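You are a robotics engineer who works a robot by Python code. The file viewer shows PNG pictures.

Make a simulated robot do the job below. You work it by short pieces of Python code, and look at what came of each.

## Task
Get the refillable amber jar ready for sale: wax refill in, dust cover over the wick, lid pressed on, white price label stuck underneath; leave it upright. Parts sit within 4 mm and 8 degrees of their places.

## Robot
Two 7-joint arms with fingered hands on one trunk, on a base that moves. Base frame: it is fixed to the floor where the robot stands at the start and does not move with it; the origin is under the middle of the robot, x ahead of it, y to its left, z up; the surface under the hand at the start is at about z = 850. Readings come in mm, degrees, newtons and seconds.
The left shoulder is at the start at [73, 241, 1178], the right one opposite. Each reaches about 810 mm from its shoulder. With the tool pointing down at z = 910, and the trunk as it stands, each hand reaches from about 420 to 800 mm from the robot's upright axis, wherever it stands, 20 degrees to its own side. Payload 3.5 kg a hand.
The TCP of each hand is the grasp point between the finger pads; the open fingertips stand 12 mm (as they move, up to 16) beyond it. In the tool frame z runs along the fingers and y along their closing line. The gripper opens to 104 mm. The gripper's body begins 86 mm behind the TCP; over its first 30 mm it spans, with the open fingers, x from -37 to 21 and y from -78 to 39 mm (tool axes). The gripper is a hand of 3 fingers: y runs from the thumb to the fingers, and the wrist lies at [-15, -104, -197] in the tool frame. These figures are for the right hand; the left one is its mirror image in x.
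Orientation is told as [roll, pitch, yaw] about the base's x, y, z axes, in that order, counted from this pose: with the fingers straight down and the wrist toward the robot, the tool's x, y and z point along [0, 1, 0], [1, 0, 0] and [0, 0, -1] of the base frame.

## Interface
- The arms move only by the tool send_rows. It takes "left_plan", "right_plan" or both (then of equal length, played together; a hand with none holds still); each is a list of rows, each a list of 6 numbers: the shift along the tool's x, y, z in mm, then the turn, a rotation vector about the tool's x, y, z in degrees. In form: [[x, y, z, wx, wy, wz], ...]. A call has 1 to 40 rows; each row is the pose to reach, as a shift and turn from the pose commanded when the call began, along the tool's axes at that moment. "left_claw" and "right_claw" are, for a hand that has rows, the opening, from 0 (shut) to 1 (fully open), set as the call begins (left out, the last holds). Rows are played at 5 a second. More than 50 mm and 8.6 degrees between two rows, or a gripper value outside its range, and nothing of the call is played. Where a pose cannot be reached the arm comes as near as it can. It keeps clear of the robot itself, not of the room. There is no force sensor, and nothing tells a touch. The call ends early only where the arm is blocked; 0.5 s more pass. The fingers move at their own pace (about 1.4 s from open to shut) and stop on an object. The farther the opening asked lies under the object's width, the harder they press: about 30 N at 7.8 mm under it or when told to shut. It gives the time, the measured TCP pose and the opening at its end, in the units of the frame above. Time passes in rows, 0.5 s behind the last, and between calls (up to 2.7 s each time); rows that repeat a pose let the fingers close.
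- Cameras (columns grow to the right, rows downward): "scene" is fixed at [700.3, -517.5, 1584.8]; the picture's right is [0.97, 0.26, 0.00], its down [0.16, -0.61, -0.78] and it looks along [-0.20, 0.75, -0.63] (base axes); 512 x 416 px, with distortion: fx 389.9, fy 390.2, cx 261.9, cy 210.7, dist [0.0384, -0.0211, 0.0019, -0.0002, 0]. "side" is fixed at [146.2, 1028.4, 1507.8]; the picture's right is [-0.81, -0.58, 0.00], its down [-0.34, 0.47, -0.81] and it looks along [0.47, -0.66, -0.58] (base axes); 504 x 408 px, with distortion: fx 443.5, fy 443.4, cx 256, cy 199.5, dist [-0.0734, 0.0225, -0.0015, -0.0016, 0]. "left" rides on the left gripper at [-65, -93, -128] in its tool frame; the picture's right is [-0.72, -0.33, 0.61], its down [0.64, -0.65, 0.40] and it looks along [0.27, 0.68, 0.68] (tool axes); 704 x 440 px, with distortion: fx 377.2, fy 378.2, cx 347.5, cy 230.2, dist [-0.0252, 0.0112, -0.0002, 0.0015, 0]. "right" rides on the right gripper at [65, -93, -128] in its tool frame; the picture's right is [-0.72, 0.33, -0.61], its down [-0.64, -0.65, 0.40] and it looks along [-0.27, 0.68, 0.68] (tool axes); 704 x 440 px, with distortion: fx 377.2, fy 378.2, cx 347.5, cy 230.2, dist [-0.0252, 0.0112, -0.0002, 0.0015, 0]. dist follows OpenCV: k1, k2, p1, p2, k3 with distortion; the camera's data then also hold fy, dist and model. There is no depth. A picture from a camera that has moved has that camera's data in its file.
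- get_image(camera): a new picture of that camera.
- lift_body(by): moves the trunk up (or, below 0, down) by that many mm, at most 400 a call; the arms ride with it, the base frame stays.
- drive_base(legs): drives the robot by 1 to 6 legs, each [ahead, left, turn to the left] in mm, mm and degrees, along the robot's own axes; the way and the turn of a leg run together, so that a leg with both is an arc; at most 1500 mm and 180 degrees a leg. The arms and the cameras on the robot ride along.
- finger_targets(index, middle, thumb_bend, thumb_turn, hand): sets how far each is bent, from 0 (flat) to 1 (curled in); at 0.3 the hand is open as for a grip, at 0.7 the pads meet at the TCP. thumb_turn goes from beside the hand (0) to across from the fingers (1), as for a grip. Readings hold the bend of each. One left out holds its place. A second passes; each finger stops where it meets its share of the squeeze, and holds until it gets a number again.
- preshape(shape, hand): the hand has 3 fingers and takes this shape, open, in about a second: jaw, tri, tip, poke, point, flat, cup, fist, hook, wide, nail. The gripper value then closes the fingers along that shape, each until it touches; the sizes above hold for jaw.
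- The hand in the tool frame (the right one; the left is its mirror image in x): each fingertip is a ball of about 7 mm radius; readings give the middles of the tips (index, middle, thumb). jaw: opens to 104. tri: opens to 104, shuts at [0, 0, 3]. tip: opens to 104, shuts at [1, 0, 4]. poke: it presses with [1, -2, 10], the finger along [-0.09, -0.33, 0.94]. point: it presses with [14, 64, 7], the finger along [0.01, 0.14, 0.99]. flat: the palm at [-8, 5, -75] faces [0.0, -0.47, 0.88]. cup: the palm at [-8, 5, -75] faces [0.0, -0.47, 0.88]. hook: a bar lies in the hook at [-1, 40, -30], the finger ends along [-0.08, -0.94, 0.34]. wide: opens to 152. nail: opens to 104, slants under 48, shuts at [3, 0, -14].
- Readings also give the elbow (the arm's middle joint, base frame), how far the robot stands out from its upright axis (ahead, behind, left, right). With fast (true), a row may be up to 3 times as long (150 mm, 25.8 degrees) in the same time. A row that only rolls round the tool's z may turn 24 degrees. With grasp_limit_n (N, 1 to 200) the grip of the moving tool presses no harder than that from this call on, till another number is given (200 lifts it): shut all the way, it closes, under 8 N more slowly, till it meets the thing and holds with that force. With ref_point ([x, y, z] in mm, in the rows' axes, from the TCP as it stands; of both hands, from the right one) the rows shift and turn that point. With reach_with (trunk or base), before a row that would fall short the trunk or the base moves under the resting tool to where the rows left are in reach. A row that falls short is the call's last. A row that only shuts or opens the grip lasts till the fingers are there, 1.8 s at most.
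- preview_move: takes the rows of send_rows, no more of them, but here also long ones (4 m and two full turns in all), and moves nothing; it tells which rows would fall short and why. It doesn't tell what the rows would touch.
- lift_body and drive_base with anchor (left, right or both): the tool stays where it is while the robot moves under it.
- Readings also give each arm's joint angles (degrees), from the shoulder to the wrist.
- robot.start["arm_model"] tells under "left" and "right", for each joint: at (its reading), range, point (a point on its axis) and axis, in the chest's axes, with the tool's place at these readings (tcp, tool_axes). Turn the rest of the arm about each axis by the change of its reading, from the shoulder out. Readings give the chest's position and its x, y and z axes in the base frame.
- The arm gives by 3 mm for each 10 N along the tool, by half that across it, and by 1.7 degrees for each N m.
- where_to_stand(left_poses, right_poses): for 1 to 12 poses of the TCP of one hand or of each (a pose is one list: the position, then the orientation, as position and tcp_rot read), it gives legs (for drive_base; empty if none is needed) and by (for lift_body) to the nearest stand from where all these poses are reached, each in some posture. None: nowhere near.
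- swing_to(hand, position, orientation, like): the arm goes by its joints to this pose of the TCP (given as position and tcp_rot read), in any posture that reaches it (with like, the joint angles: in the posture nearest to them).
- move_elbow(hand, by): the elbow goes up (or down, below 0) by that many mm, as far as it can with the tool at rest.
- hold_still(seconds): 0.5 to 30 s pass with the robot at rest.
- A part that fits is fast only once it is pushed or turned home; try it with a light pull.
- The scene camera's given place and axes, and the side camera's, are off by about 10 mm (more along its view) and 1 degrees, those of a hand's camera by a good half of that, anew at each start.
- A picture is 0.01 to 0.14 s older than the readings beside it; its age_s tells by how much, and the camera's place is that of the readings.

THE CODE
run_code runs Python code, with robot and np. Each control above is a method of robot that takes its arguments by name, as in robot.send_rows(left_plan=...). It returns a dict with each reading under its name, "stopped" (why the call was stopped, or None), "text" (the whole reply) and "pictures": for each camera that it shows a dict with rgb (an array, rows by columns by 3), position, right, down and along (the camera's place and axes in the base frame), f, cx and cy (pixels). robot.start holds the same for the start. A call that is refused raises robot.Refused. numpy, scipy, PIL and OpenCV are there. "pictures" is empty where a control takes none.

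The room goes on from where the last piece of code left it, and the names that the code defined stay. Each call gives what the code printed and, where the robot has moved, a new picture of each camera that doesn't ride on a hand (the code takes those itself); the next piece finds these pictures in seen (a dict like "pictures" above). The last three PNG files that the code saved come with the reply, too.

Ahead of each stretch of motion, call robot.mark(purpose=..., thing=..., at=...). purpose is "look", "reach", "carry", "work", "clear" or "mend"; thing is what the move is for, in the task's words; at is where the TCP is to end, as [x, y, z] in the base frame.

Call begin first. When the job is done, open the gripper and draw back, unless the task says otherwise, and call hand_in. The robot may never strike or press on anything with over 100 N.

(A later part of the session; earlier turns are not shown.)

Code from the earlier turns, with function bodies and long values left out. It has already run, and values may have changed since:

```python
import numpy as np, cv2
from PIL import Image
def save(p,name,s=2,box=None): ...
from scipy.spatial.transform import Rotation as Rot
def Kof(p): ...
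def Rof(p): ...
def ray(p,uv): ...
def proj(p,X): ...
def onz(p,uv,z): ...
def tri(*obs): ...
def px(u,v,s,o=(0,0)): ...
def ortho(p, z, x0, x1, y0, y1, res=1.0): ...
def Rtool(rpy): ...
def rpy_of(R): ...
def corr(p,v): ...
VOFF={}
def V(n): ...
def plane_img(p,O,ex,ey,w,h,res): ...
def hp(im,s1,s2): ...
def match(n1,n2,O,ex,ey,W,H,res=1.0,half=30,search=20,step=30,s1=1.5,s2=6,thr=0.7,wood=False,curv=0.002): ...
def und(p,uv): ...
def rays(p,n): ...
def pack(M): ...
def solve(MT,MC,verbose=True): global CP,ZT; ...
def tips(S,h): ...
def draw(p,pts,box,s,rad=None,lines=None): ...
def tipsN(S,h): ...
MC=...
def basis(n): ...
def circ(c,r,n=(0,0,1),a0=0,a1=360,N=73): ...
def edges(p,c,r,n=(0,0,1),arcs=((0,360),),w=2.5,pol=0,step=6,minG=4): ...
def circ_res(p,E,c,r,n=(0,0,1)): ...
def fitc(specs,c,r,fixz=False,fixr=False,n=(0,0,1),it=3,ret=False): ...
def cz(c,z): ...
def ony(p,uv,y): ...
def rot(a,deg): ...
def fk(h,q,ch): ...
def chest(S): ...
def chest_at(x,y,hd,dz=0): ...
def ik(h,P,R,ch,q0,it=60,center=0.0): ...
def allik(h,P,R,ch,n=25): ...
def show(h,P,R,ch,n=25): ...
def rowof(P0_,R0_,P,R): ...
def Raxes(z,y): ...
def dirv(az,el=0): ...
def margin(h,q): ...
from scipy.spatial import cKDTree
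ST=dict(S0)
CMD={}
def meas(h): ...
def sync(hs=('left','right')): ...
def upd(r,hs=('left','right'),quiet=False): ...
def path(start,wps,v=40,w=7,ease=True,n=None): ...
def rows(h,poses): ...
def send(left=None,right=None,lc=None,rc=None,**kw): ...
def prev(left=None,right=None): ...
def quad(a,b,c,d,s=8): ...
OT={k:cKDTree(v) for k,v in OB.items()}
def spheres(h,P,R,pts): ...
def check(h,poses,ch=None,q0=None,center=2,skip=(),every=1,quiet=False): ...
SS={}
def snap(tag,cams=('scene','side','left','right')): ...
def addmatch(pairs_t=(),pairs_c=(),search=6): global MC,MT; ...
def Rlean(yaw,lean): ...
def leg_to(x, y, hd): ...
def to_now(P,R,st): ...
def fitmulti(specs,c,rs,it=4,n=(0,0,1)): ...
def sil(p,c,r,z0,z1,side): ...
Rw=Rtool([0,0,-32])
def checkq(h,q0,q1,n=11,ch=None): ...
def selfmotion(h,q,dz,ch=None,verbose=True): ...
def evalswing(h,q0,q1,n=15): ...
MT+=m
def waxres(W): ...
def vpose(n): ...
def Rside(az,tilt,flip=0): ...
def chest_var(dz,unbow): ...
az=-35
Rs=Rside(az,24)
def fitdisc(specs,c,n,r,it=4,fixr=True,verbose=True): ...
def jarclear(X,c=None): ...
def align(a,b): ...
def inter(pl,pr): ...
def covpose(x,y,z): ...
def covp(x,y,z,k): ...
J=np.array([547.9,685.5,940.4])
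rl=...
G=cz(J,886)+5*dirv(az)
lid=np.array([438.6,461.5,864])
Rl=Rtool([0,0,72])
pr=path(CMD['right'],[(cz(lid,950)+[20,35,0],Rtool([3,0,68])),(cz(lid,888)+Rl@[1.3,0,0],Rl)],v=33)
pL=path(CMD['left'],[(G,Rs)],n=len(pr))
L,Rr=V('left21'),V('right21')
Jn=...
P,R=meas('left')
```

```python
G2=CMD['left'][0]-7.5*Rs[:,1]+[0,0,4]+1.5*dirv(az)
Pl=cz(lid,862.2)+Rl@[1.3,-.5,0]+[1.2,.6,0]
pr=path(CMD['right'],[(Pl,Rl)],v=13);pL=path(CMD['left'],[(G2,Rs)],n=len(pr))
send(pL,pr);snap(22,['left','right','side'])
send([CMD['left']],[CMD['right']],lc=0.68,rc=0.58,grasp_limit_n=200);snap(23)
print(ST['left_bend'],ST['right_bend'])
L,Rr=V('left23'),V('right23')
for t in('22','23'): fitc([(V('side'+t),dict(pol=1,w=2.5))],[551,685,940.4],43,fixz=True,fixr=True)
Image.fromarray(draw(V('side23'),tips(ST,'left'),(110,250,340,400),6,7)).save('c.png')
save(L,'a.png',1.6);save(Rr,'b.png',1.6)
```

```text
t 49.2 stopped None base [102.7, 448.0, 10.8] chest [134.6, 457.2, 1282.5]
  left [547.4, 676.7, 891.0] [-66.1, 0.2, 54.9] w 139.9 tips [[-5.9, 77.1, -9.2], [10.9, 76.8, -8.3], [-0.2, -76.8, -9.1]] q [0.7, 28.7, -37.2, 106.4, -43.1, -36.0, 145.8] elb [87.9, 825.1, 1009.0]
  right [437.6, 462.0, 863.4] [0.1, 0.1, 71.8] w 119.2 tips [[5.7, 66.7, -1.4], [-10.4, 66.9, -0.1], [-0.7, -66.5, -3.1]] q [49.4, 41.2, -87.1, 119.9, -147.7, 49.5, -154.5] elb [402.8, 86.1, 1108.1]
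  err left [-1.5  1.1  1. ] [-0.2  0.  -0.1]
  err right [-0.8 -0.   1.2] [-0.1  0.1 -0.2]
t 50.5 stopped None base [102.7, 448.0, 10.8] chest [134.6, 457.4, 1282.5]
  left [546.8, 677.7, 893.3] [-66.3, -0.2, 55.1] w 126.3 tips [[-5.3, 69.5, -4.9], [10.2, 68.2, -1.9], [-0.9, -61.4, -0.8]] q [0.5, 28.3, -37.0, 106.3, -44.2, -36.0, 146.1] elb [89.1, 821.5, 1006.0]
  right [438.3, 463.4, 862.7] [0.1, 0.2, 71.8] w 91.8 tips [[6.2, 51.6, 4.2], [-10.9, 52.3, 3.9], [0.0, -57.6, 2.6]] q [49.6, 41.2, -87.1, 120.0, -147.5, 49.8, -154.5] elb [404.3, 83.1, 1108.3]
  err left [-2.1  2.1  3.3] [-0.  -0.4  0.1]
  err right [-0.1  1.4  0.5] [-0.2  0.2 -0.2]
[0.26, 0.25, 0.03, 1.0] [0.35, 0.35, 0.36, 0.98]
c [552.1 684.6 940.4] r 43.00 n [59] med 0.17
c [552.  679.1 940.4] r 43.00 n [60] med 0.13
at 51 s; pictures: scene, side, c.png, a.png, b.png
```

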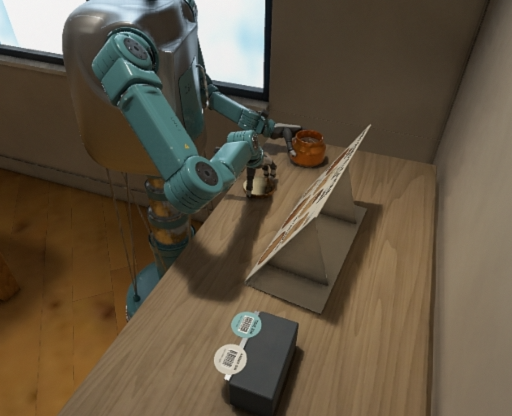

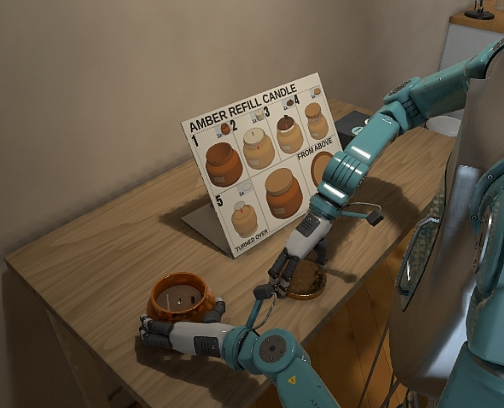

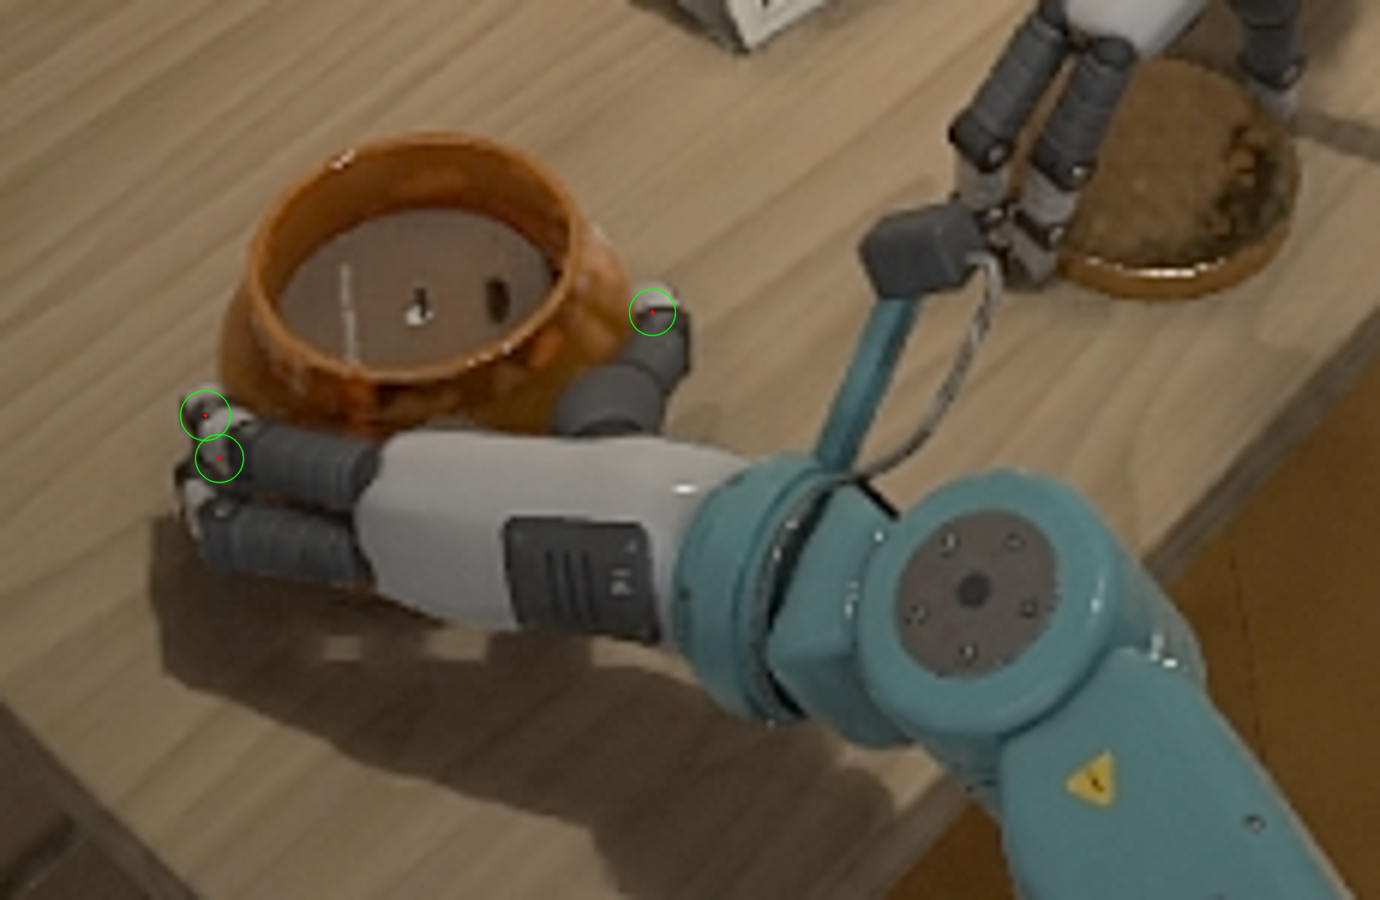

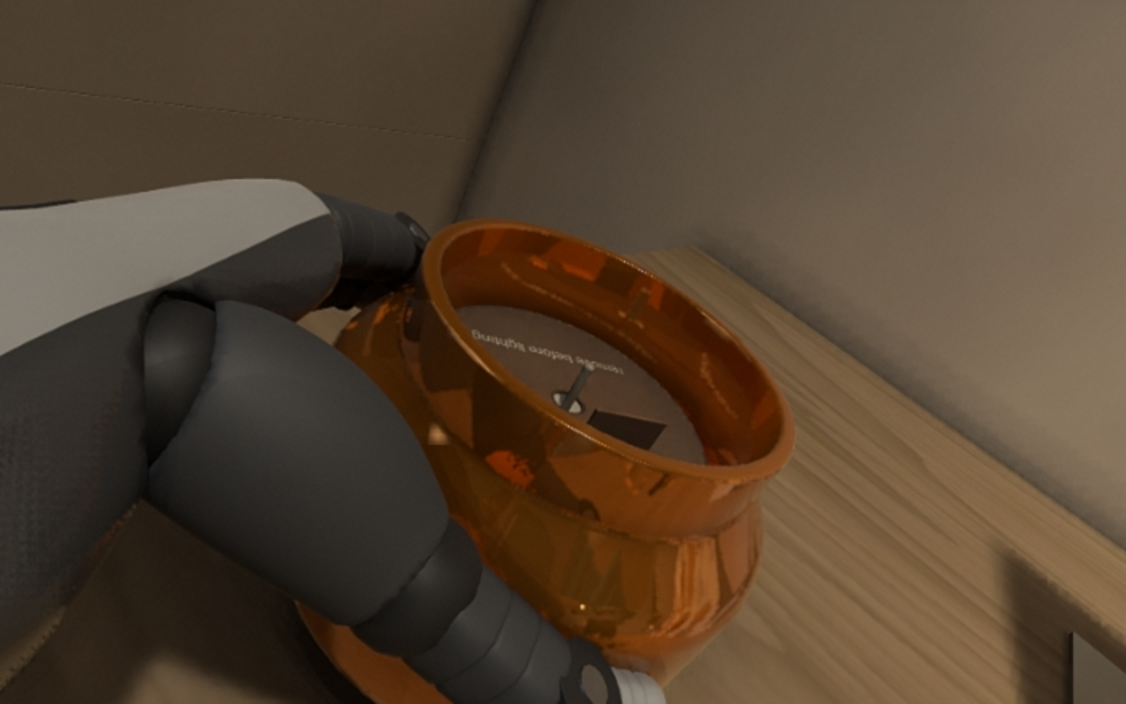

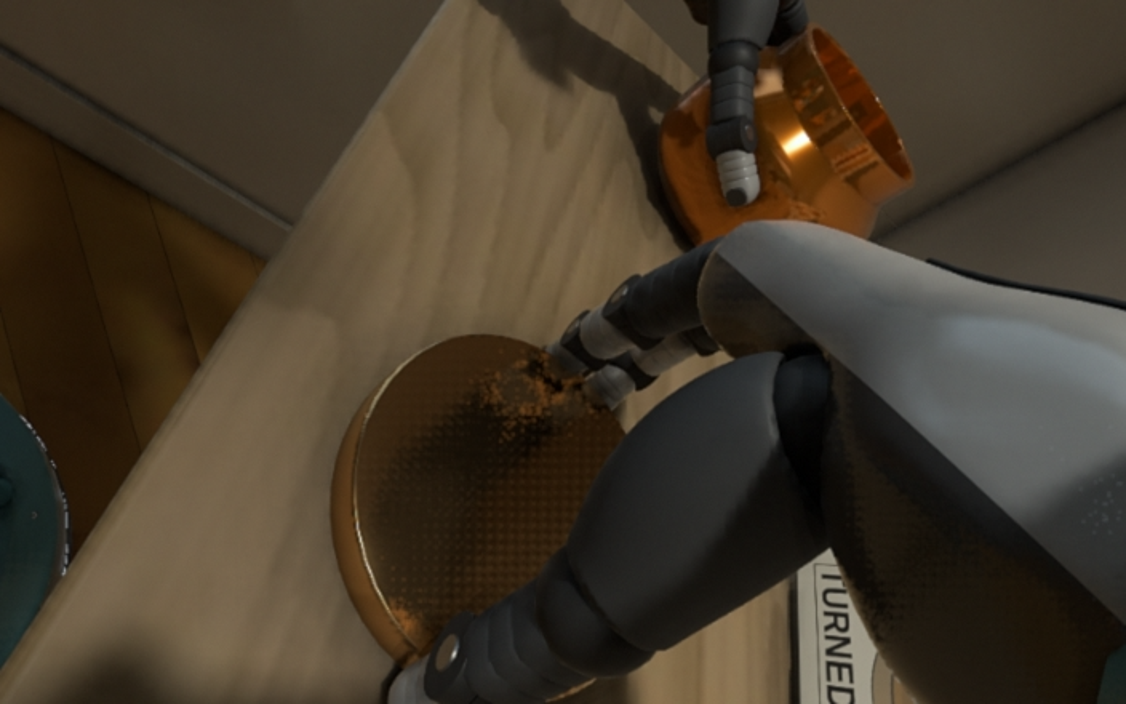

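```python
J=np.array([552,679.1,940.4]);P,R=CMD['right']
lT=np.array([-1.3,-2.8,0.]);Rp=Rtool([0,0,56])
Ph=cz(J,961.5)-Rp@lT
robot.mark(purpose='carry',thing='lid',at=[553,681,940])
pr=path(CMD['right'],[(P+[0,0,22],R),([480,545,965],Rtool([0,0,66])),(Ph+[-6,-12,14],Rtool([0,0,57])),(Ph,Rp)],v=32)
inter([CMD['left']]*(len(pr)+1),pr+[(Ph-[0,0,30],Rp)]);check('right',pr,every=3,skip=[('fing','table')])
send(right=pr);snap(24)
L,Rr=V('left24'),V('right24');P,R=meas('right');lb=P+R@(lT+[0,0,12.7]);lt=lb+[0,0,14]
ln=[circ(J,46.8),circ(lb,50),circ(lt,49.3)]
Image.fromarray(draw(L,None,(220,40,560,340),4.5,lines=ln)).save('a.png')
Image.fromarray(draw(Rr,None,(160,170,440,440),4.5,lines=ln)).save('b.png')
Image.fromarray(draw(V('side24'),None,(130,230,280,370),6,lines=ln)).save('c.png')
```

```text
[(131, 'cam', 'palm'), (117, 'cam', 'fing'), (97, 'cam', 'fing'), (79, 'cam', 'fing'), (65, 'cam', 'fing'), (58, 'cam', 'fing'), (60, 'cam', 'fing'), (67, 'cam', 'fing'), (63, 'cam', 'fing'), (60, 'cam', 'cam'), (50, 'cam', 'cam'), (42, 'cam', 'cam'), (14, 'cam', 'cam')]
0 [438. 462. 878.] e0 [  52   42  -87  122 -146   51 -154] m18 elb [ 410.   82. 1117.] (85, 'palm', 'table')
3 [460. 505. 946.] e0 [  62   34  -85  123 -139   61 -146] m21 elb [ 449.  123. 1143.] (91, 'fing', 'jar')
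6 [498. 579. 970.] e0 [  70   20  -86  109 -135   63 -141] m29 elb [ 478.  199. 1165.] (38, 'fing', 'jar')
9 [539. 656. 975.] e0 [  76    5  -89   87 -131   59 -139] m28 elb [ 482.  280. 1189.] (43, 'fing', 'jar')
11 [552. 682. 962.] e0 [  78   -1  -92   77 -130   55 -138] m22 elb [ 476.  311. 1193.] (25, 'fing', 'jar')
t 53.4 stopped None base [102.7, 448.0, 10.8] chest [134.8, 456.6, 1280.8]
  right [552.6, 680.6, 961.4] [-0.2, 0.2, 55.7] w 90.2 tips [[6.6, 50.7, 4.7], [-10.7, 50.8, 4.0], [-0.4, -50.4, 3.9]] q [69.6, -1.3, -81.3, 76.8, -136.6, 61.6, -144.6] elb [461.6, 309.8, 1160.0]
  err right [ 0.1 -1.5 -0.1] [-0.3 -0.1 -0.3]
at 54 s; pictures: scene, side, a.png, b.png, c.png
```

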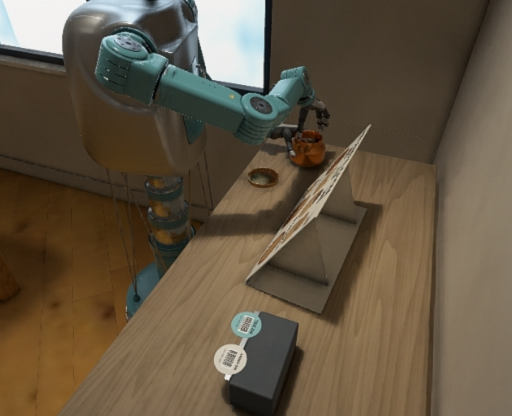

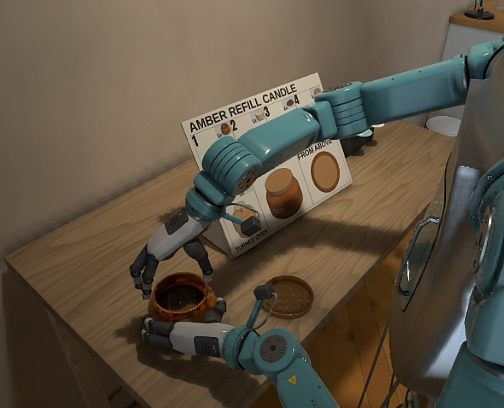

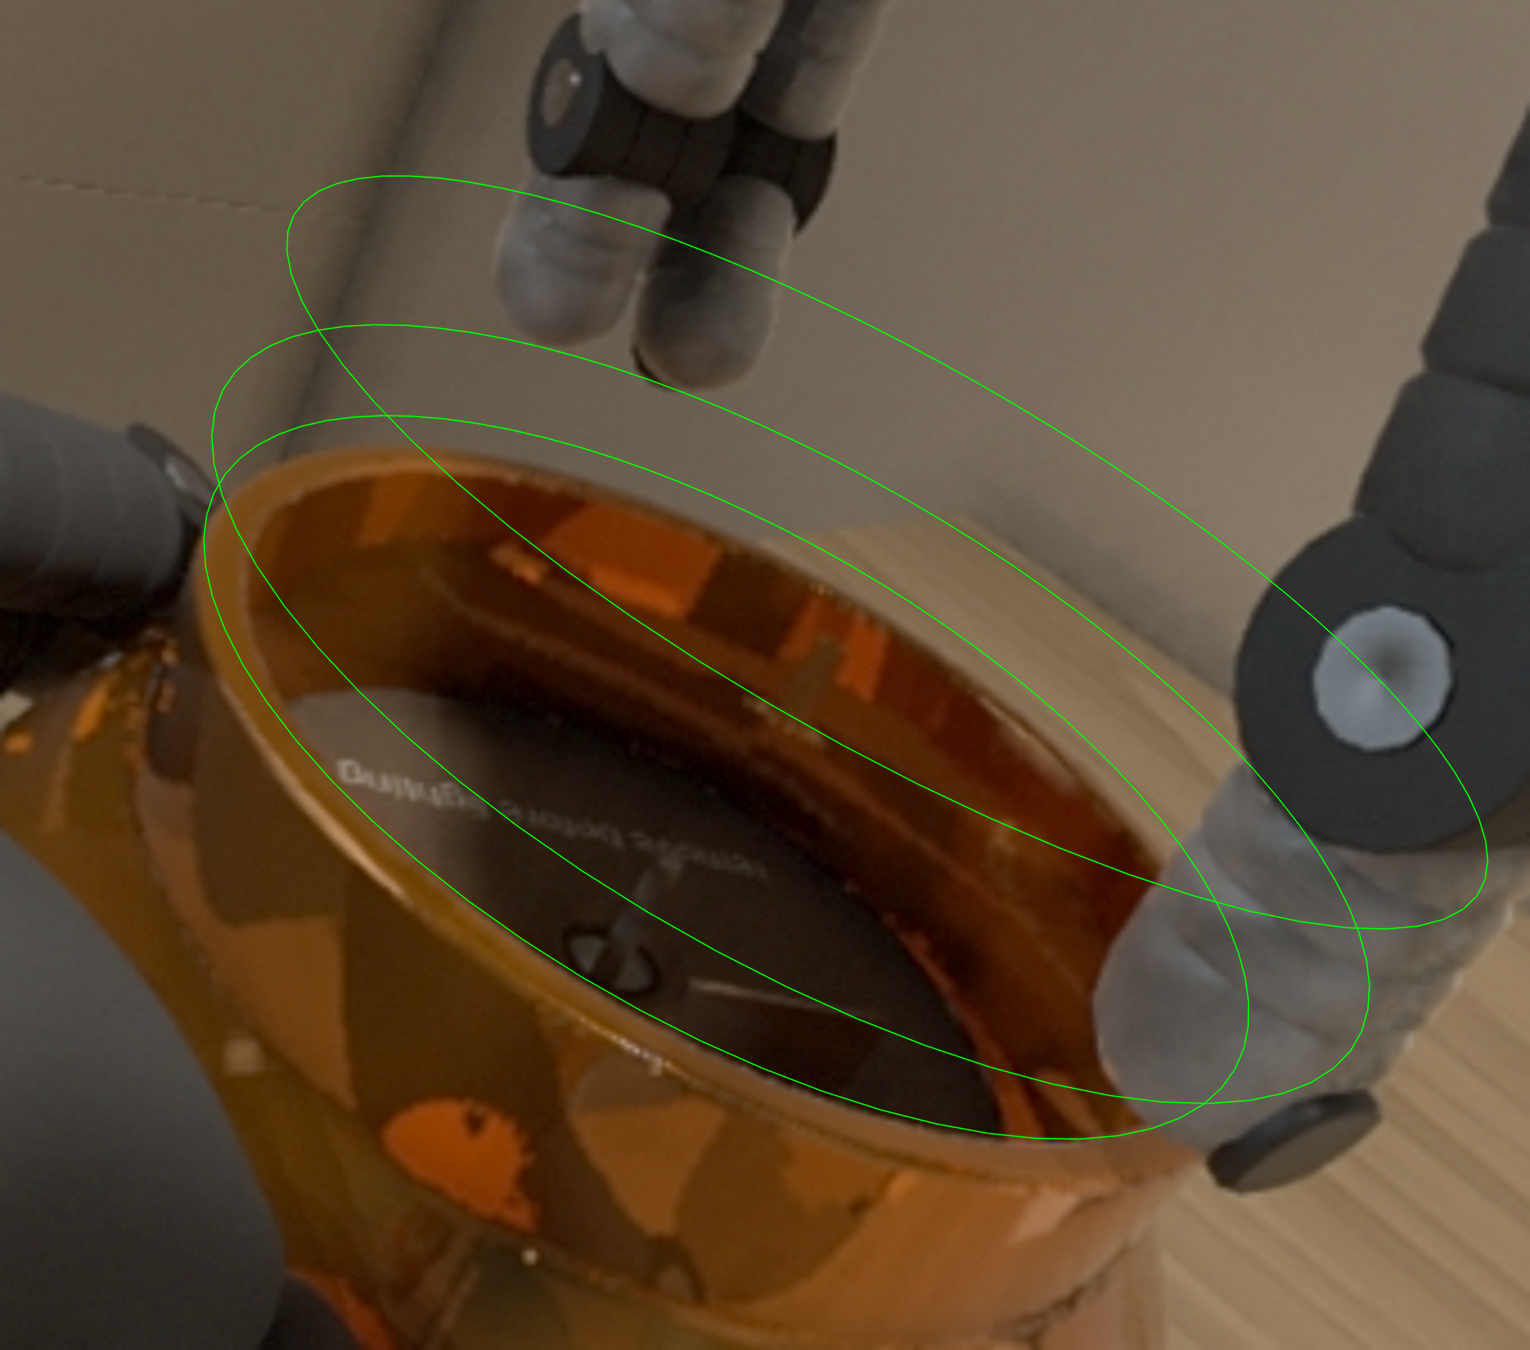

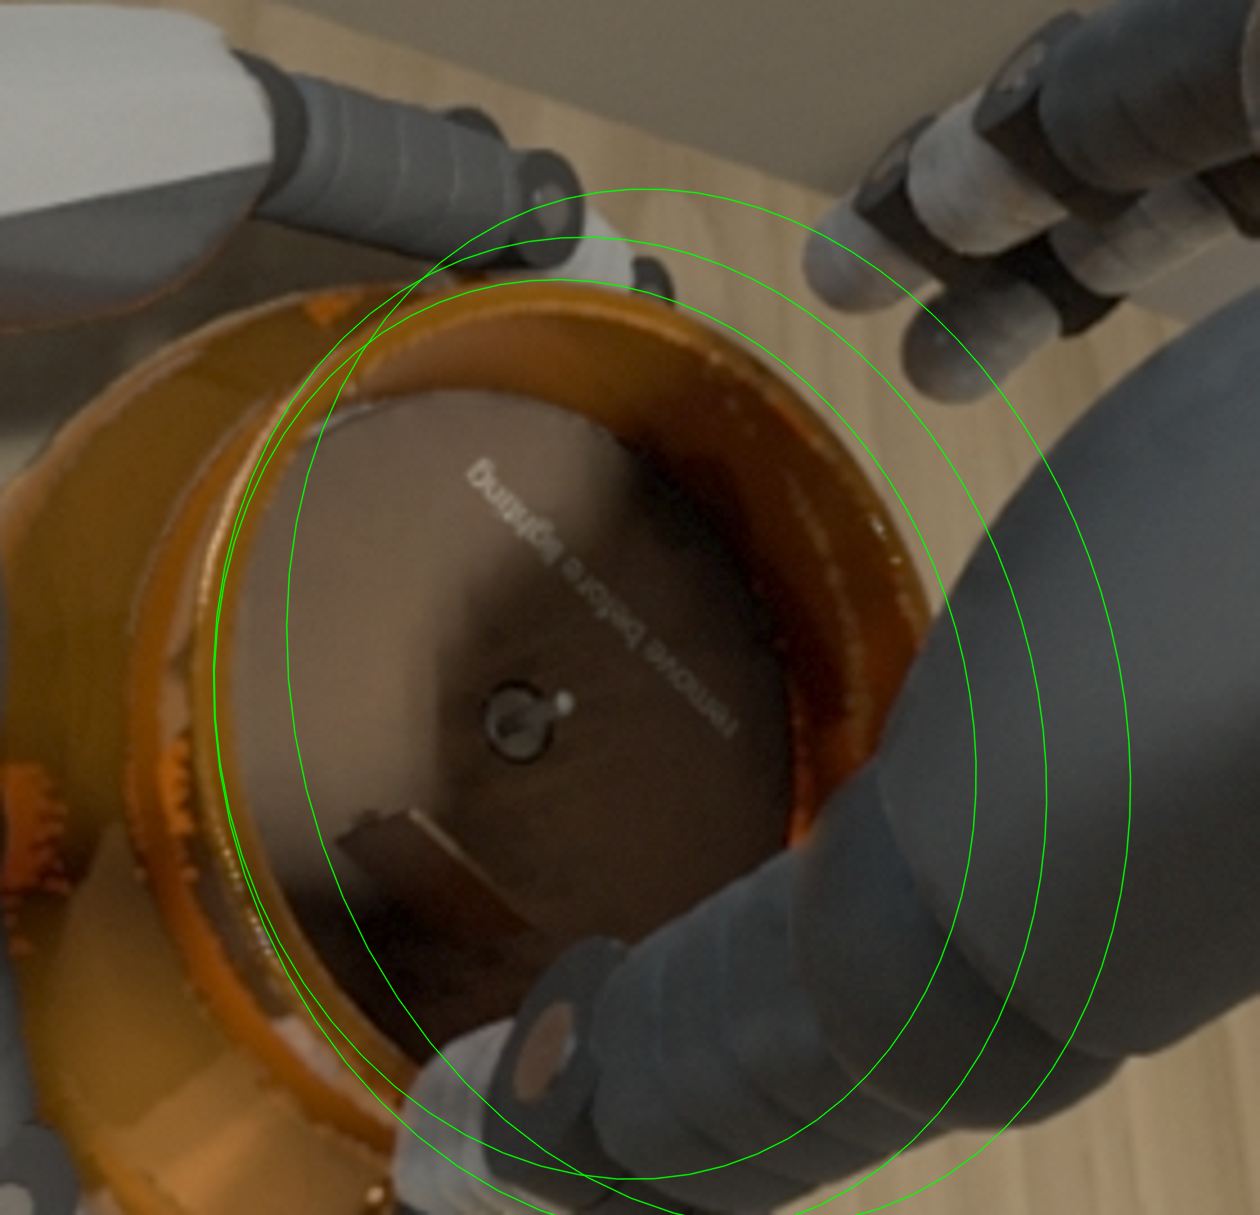

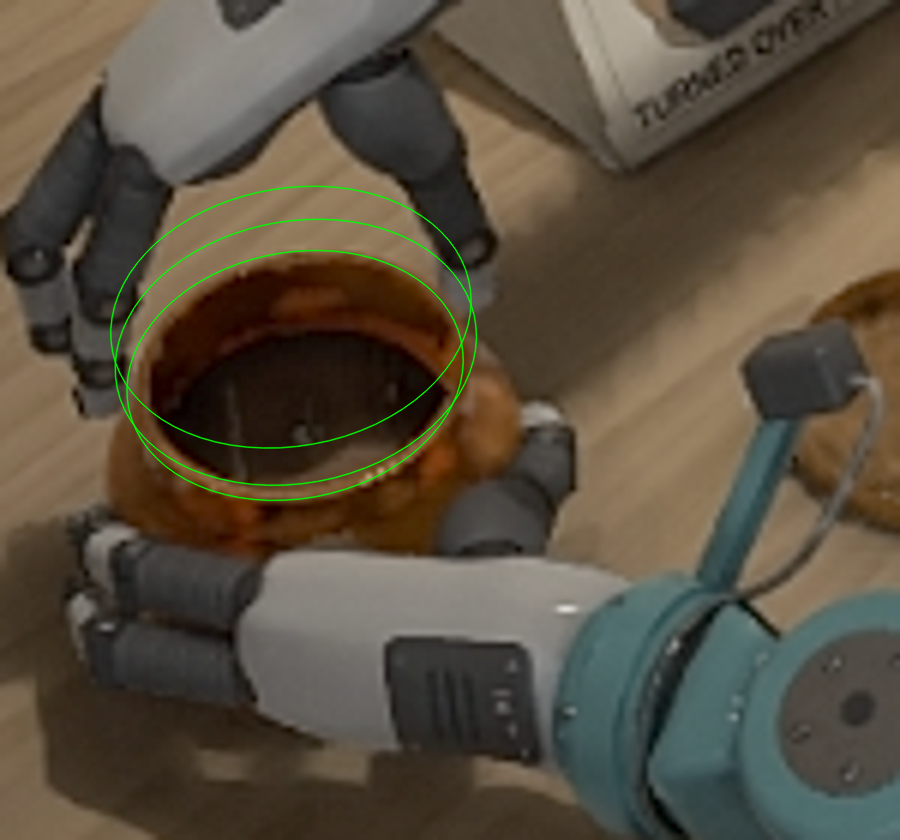

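```python
p=V('right23');T=tips(SS['23'],'right');print(T)
c_,n_,_=fitdisc([(p,dict(arcs=((40,250),),w=8,step=4)),(V('side23'),dict(arcs=((-60,20),(150,230)),w=2))],lid+[-1,-2,0],[0,0,1],49.3)
Image.fromarray(np.hstack([draw(V('right22'),tips(SS['22'],'right'),(190,170,430,440),3.7,7,lines=[circ(lid,49.3)]),draw(p,T,(190,170,430,440),3.7,7,lines=[circ(lid,49.3)])])).save('a.png')
Image.fromarray(np.hstack([draw(V('side23'),T,(255,230,345,320),10,7,lines=[circ(lid,49.3)]),draw(V('side24'),None,(255,245,345,335),10)])).save('b.png')
Image.fromarray(np.hstack([draw(V('scene23'),T,(230,145,300,215),12,7),draw(V('scene24'),None,(230,145,300,215),12)])).save('c.png')
print(tri((V('side24'),(292,296)),(V('scene24'),(262.5,177))))
```

```text
[[448.5 514.3 858.3]
 [465.  509.7 858.6]
 [420.3 408.7 860.3]]
c [438.52, 458.78, 863.86] n [0.017, -0.016, 1.0] r 49.30 [49, 19] med 0.36 sd [0.13, 0.23, 0.38, 0.2, 0.26, 0.0]
(array([432. , 511.6, 858.6]), [4.4, 4.4])
at 54 s; pictures: a.png, b.png, c.png
```

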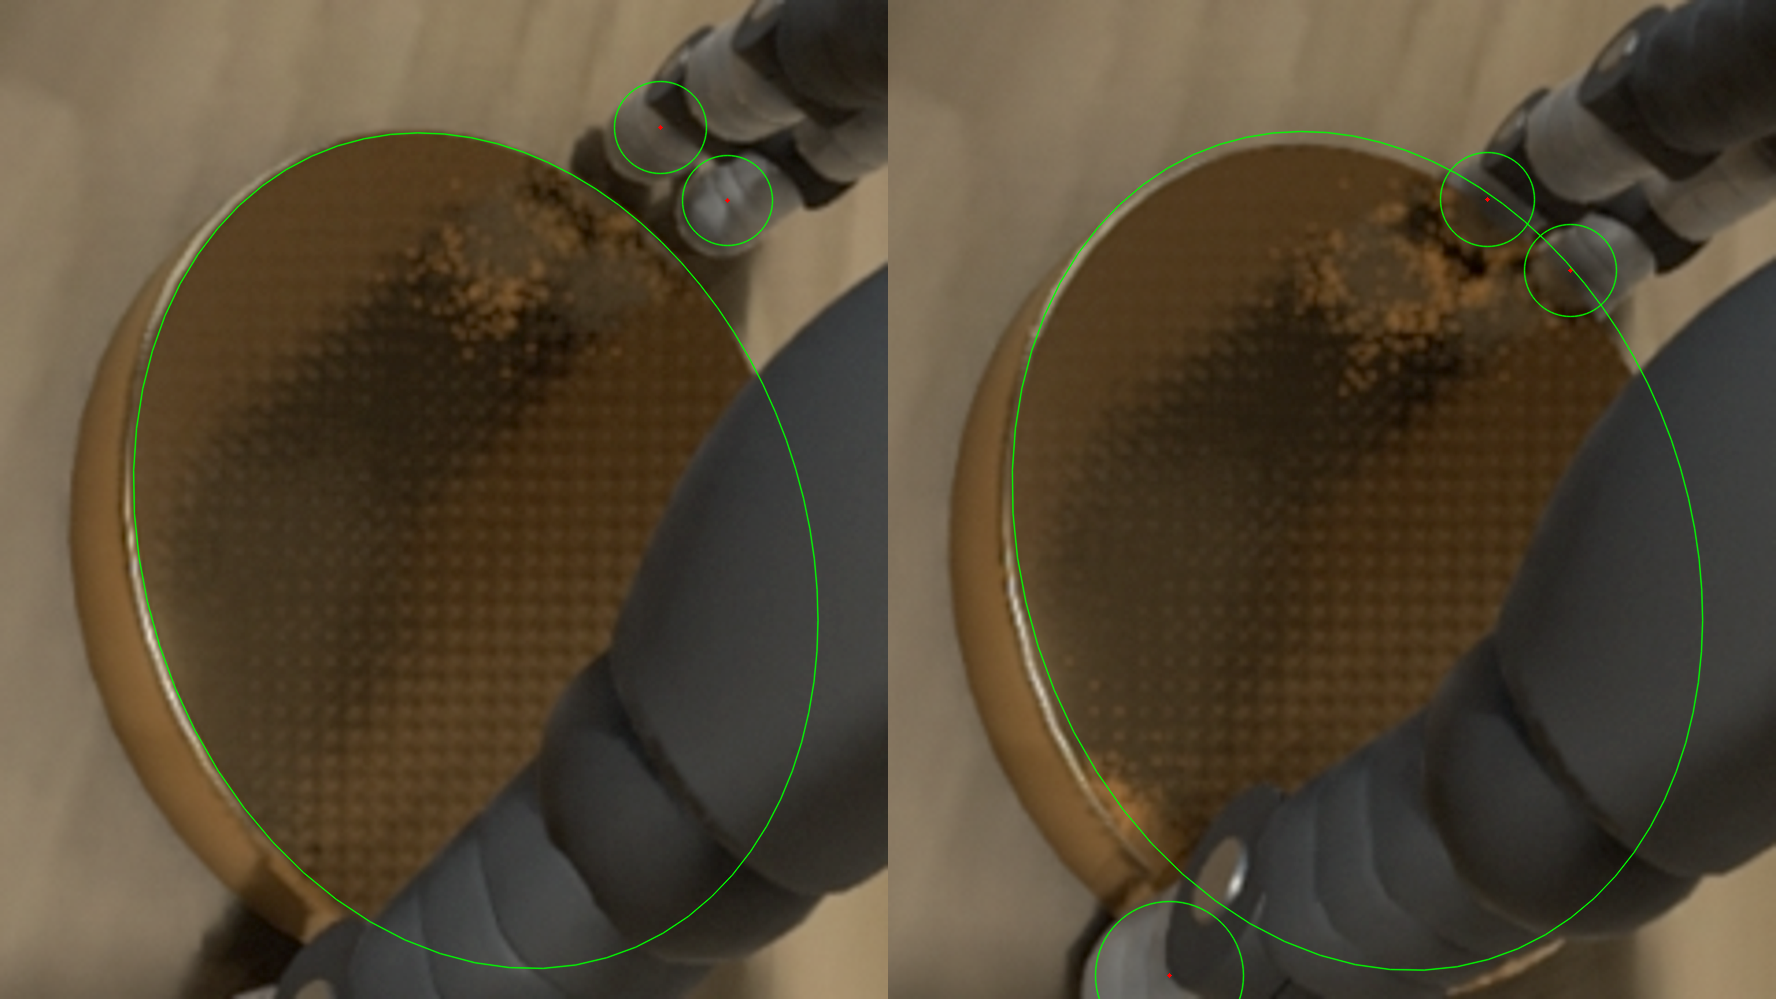

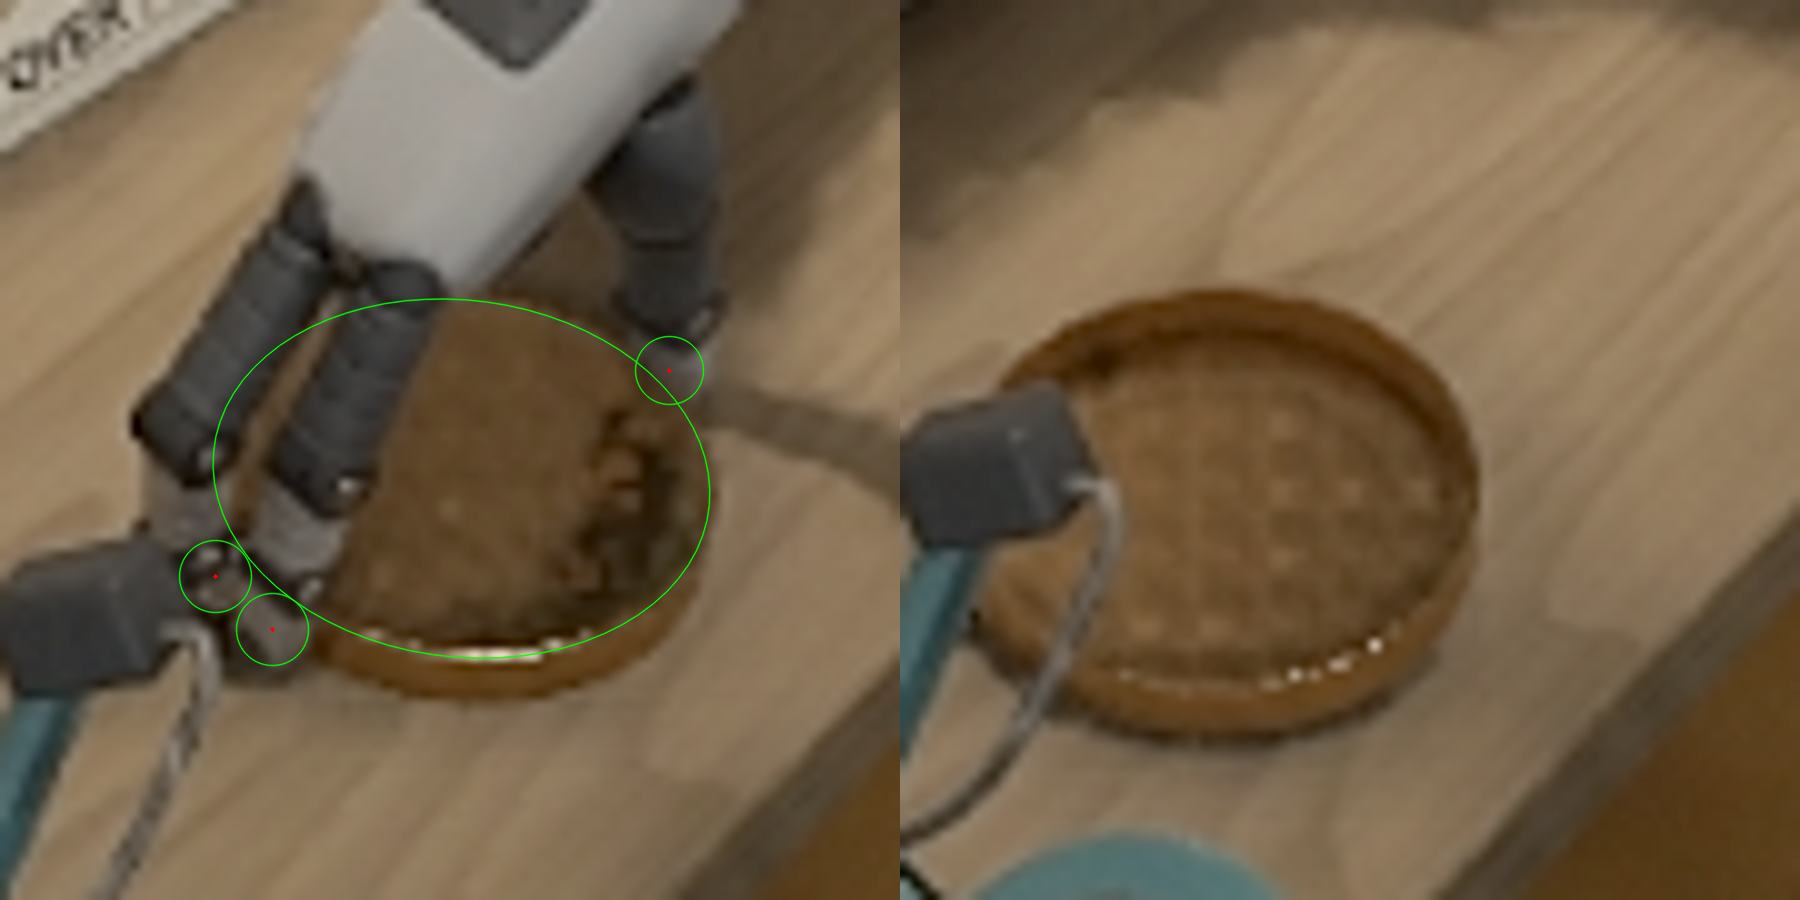

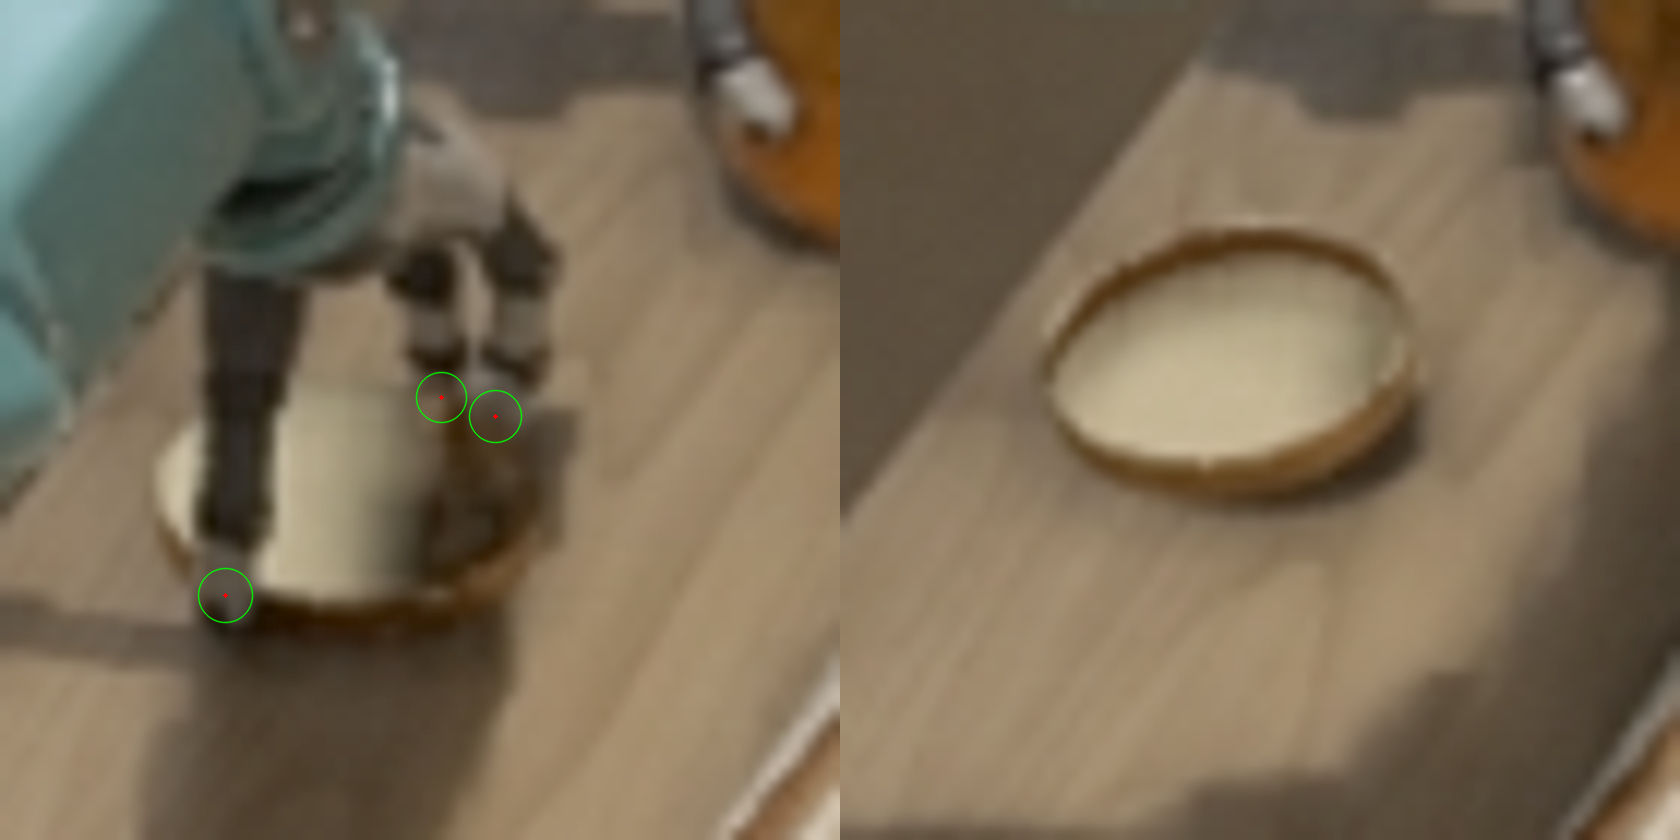

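```python
snap(25)
Image.fromarray(np.hstack([draw(V('side25'),None,(245,245,345,345),8),draw(V('scene25'),None,(215,130,315,230),8)])).save('b.png')
print(robot.get_image(camera='side')['text'][:1500])
```

```text
taken
at 54 s; pictures: b.png
```

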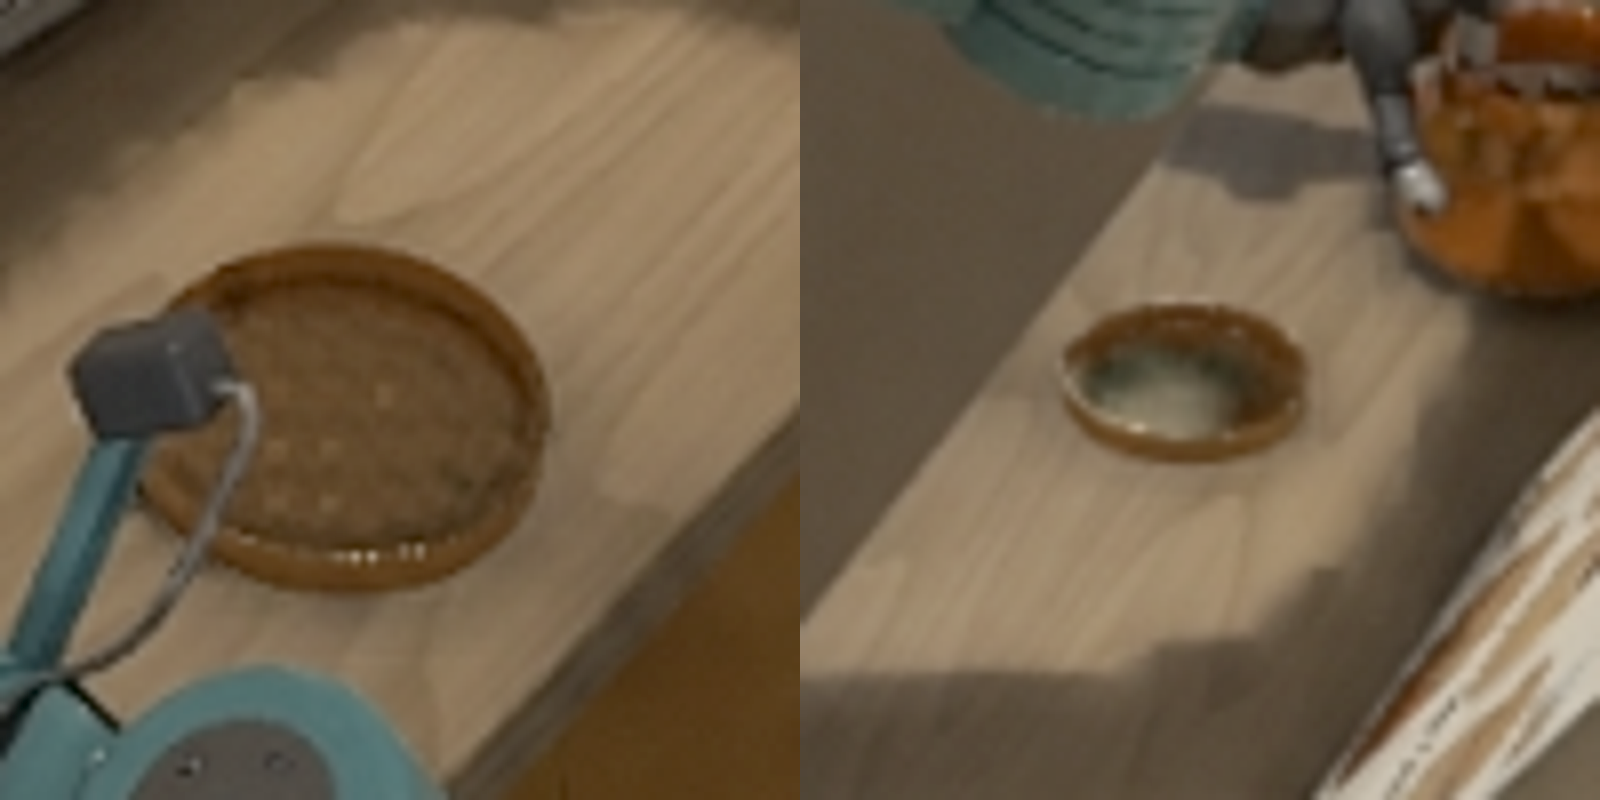

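```python
import time
lid2,_=fitc([(V('side25'),dict(arcs=((-150,-20),),w=3)),(V('scene25'),dict(arcs=((20,170),),w=2))],[435,510,864],49.8,fixz=True,fixr=True)
ch=chest(ST)
cb=[]
for a_,b_,c_,d_ in[([170,-130,-400],[170,130,-400],[170,130,40],[170,-130,40]),([170,130,-400],[60,185,-400],[60,185,0],[170,130,0]),([170,-130,-400],[60,-185,-400],[60,-185,0],[170,-130,0])]:
    cb.append(quad(a_,b_,c_,d_,20))
CHB=np.vstack(cb)
def evalpath(h,poses,q,extra=None):
    m=1e9;cl=1e9;q=np.array(q,float);ct=cKDTree(CHB@ch[1].T+ch[0])
    for P,R in poses:
        q,e,pts=ik(h,P,R,ch,q,9,center=2)
        if e>3: return -1,-1,q,pts
        m=min(m,margin(h,q));sp=spheres(h,P,R,pts);s=[x for k in('fore','wrist','palm','cam') for x in sp[k]]
        C=np.array([x[0] for x in s]);rr=np.array([x[1] for x in s])
        cl=min(cl,min((t_.query(C)[0]-rr).min() for t_ in(OT['card'],OT['table'],ct)))
    return m,cl,q,pts
def ang(A,B): return np.degrees(Rot.from_matrix(A.T@B).magnitude())
qRp=np.array(SS['23']['right_joint angles']);qLp=np.array(SS['16']['left_joint angles']);PLp=(np.array([496,722,960.]),Rs)
res_=[];t0=time.time()
for H in([480,470,1040],[490,470,1110]):
  H=np.array(H,float)
  for a_az in(70,90,110):
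    for el in(0,20,40):
      a=dirv(a_az,el);up=dirv(a_az,el+90)
      for psi in range(-120,181,30):
        Rg_=Raxes(a,rot(a,psi)@up)
        mg,cg,qg,_=evalpath('right',path((cz(lid2,930),Rl),[(H,Rg_)],v=80,w=20,ease=False),qRp)
        if mg<8 or cg<25: continue
        for sgn in(1,-1):
            Rt_=Raxes(-a,sgn*Rg_[:,0])
            pp=path(PLp,[(H+60*a,Rt_)],v=80,w=20,ease=False)+[(H,Rt_)]+path((H,Rt_),[(cz(J,1000),Rw)],v=80,w=20,ease=False)
            mt,ct_,qt,_=evalpath('left',pp,qLp)
            if mt>3 and ct_>20: res_.append((round(ang(Rl,Rg_)),round(ang(Rs,Rt_)),round(ang(Rt_,Rw)),round(mg),round(cg),round(mt),round(ct_),H.tolist(),a_az,el,psi,sgn))
print(time.time()-t0)
for r_ in sorted(res_,key=lambda k:sum(k[:3])): print(r_)
```

```text
c [436.  515.4 864. ] r 49.80 n [21, 25] med 0.24
8.206710815429688
(110, 51, 91, 16, 30, 4, 70, [490.0, 470.0, 1110.0], 90, 20, 30, -1)
(91, 61, 105, 17, 28, 14, 80, [480.0, 470.0, 1040.0], 90, 0, 30, -1)
(91, 61, 105, 16, 29, 10, 84, [490.0, 470.0, 1110.0], 90, 0, 30, -1)
(143, 54, 73, 23, 56, 5, 25, [490.0, 470.0, 1110.0], 110, 20, 150, 1)
(160, 77, 50, 14, 55, 8, 67, [490.0, 470.0, 1110.0], 90, 40, 150, 1)
(172, 57, 59, 21, 27, 6, 56, [480.0, 470.0, 1040.0], 90, 40, 180, 1)
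(172, 57, 59, 24, 44, 3, 62, [490.0, 470.0, 1110.0], 90, 40, 180, 1)
(115, 63, 111, 17, 35, 4, 72, [490.0, 470.0, 1110.0], 90, 20, 60, -1)
(97, 74, 121, 17, 33, 11, 86, [480.0, 470.0, 1040.0], 90, 0, 60, -1)
(97, 74, 121, 15, 34, 8, 86, [490.0, 470.0, 1110.0], 90, 0, 60, -1)
(170, 55, 76, 24, 55, 9, 71, [480.0, 470.0, 1040.0], 90, 20, 180, 1)
(170, 55, 76, 17, 56, 8, 75, [490.0, 470.0, 1110.0], 90, 20, 180, 1)
(125, 83, 133, 20, 39, 6, 67, [480.0, 470.0, 1040.0], 90, 20, 90, -1)
(125, 83, 133, 19, 41, 4, 67, [490.0, 470.0, 1110.0], 90, 20, 90, -1)
(110, 94, 140, 18, 37, 10, 81, [480.0, 470.0, 1040.0], 90, 0, 90, -1)
(127, 118, 160, 9, 42, 9, 75, [480.0, 470.0, 1040.0], 90, 0, 120, -1)
at 54 s; pictures: none, as the robot has not moved
```

```python
Rl2=Rtool([0,1.2,68]);lT=np.array([-1.3,8.3,0])
robot.mark(purpose='mend',thing='lid',at=[434,508,862])
pr=path(CMD['right'],[([520,620,972],Rtool([0,0,60])),([455,535,935],Rl2),(cz(lid2,888)-Rl2@lT,Rl2)],v=33)
inter([CMD['left']]*len(pr),pr);prev(right=pr+[(cz(lid2,862)-Rl2@lT,Rl2)])
send(right=pr,rc=0.82,grasp_limit_n=6);snap(26);print(ST['right_bend'])
addmatch([('side0','right26'),('right7','right26'),('left1','right26'),('right7','right21'),('right21','right26')]);solve(MT,MC,False)
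print(VOFF.get('right26'),VOFF.get('right21'),vpose('right26')[0]-CMD['right'][0])
Rr=V('right26');fitc([(Rr,dict(arcs=((30,170),),w=5))],lid2,49.8,fixz=True,fixr=True)
Image.fromarray(draw(Rr,tips(ST,'right'),(100,130,500,440),4,7,lines=[circ(lid2,50),circ(cz(lid2,850),49.5)])).save('b.png')
```

```text
[(48, 'cam', 'cam'), (63, 'cam', 'cam'), (66, 'cam', 'fing'), (56, 'cam', 'fing'), (48, 'cam', 'fing'), (51, 'cam', 'fing'), (64, 'cam', 'fing'), (78, 'cam', 'palm'), (83, 'cam', 'palm')]
every row is in reach
right fingertips at the last pose, as now bent (base frame): [[446.0, 556.0, 857.0], [462.0, 550.0, 857.0], [412.0, 459.0, 860.0]]
t 56.7 stopped None base [102.7, 448.0, 10.8] chest [133.7, 456.6, 1282.9]
  right [431.7, 507.5, 888.7] [-0.1, 1.0, 67.5] w 124.9 tips [[6.6, 69.0, -3.5], [-11.0, 69.7, -1.5], [0.5, -70.5, -3.8]] q [55.3, 32.2, -90.0, 120.5, -150.3, 59.1, -142.0] elb [430.9, 128.5, 1113.5]
  err right [-0.  -0.7  0.5] [ 0.1 -0.2 -0.5]
[0.25, 0.24, 0.0, 1.0]
table side0 right26 3 [-1.8 -1.5  0. ]
table right7 right26 1 [-1.8 -1.4  0. ]
table left1 right26 0 
table right7 right21 2 [-0.5 -1.2  0. ]
table right21 right26 10 [-1.2 -0.4  0. ]
[ 0.5  0.1  0.   0.   0.1 -0. ] [ 0.  -0.1  0.   0.   0.   0. ] [ 0.8 -0.7  1.1]
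c [436.3 514.6 864. ] r 49.80 n [23] med 0.16
at 57 s; pictures: scene, side, b.png
```

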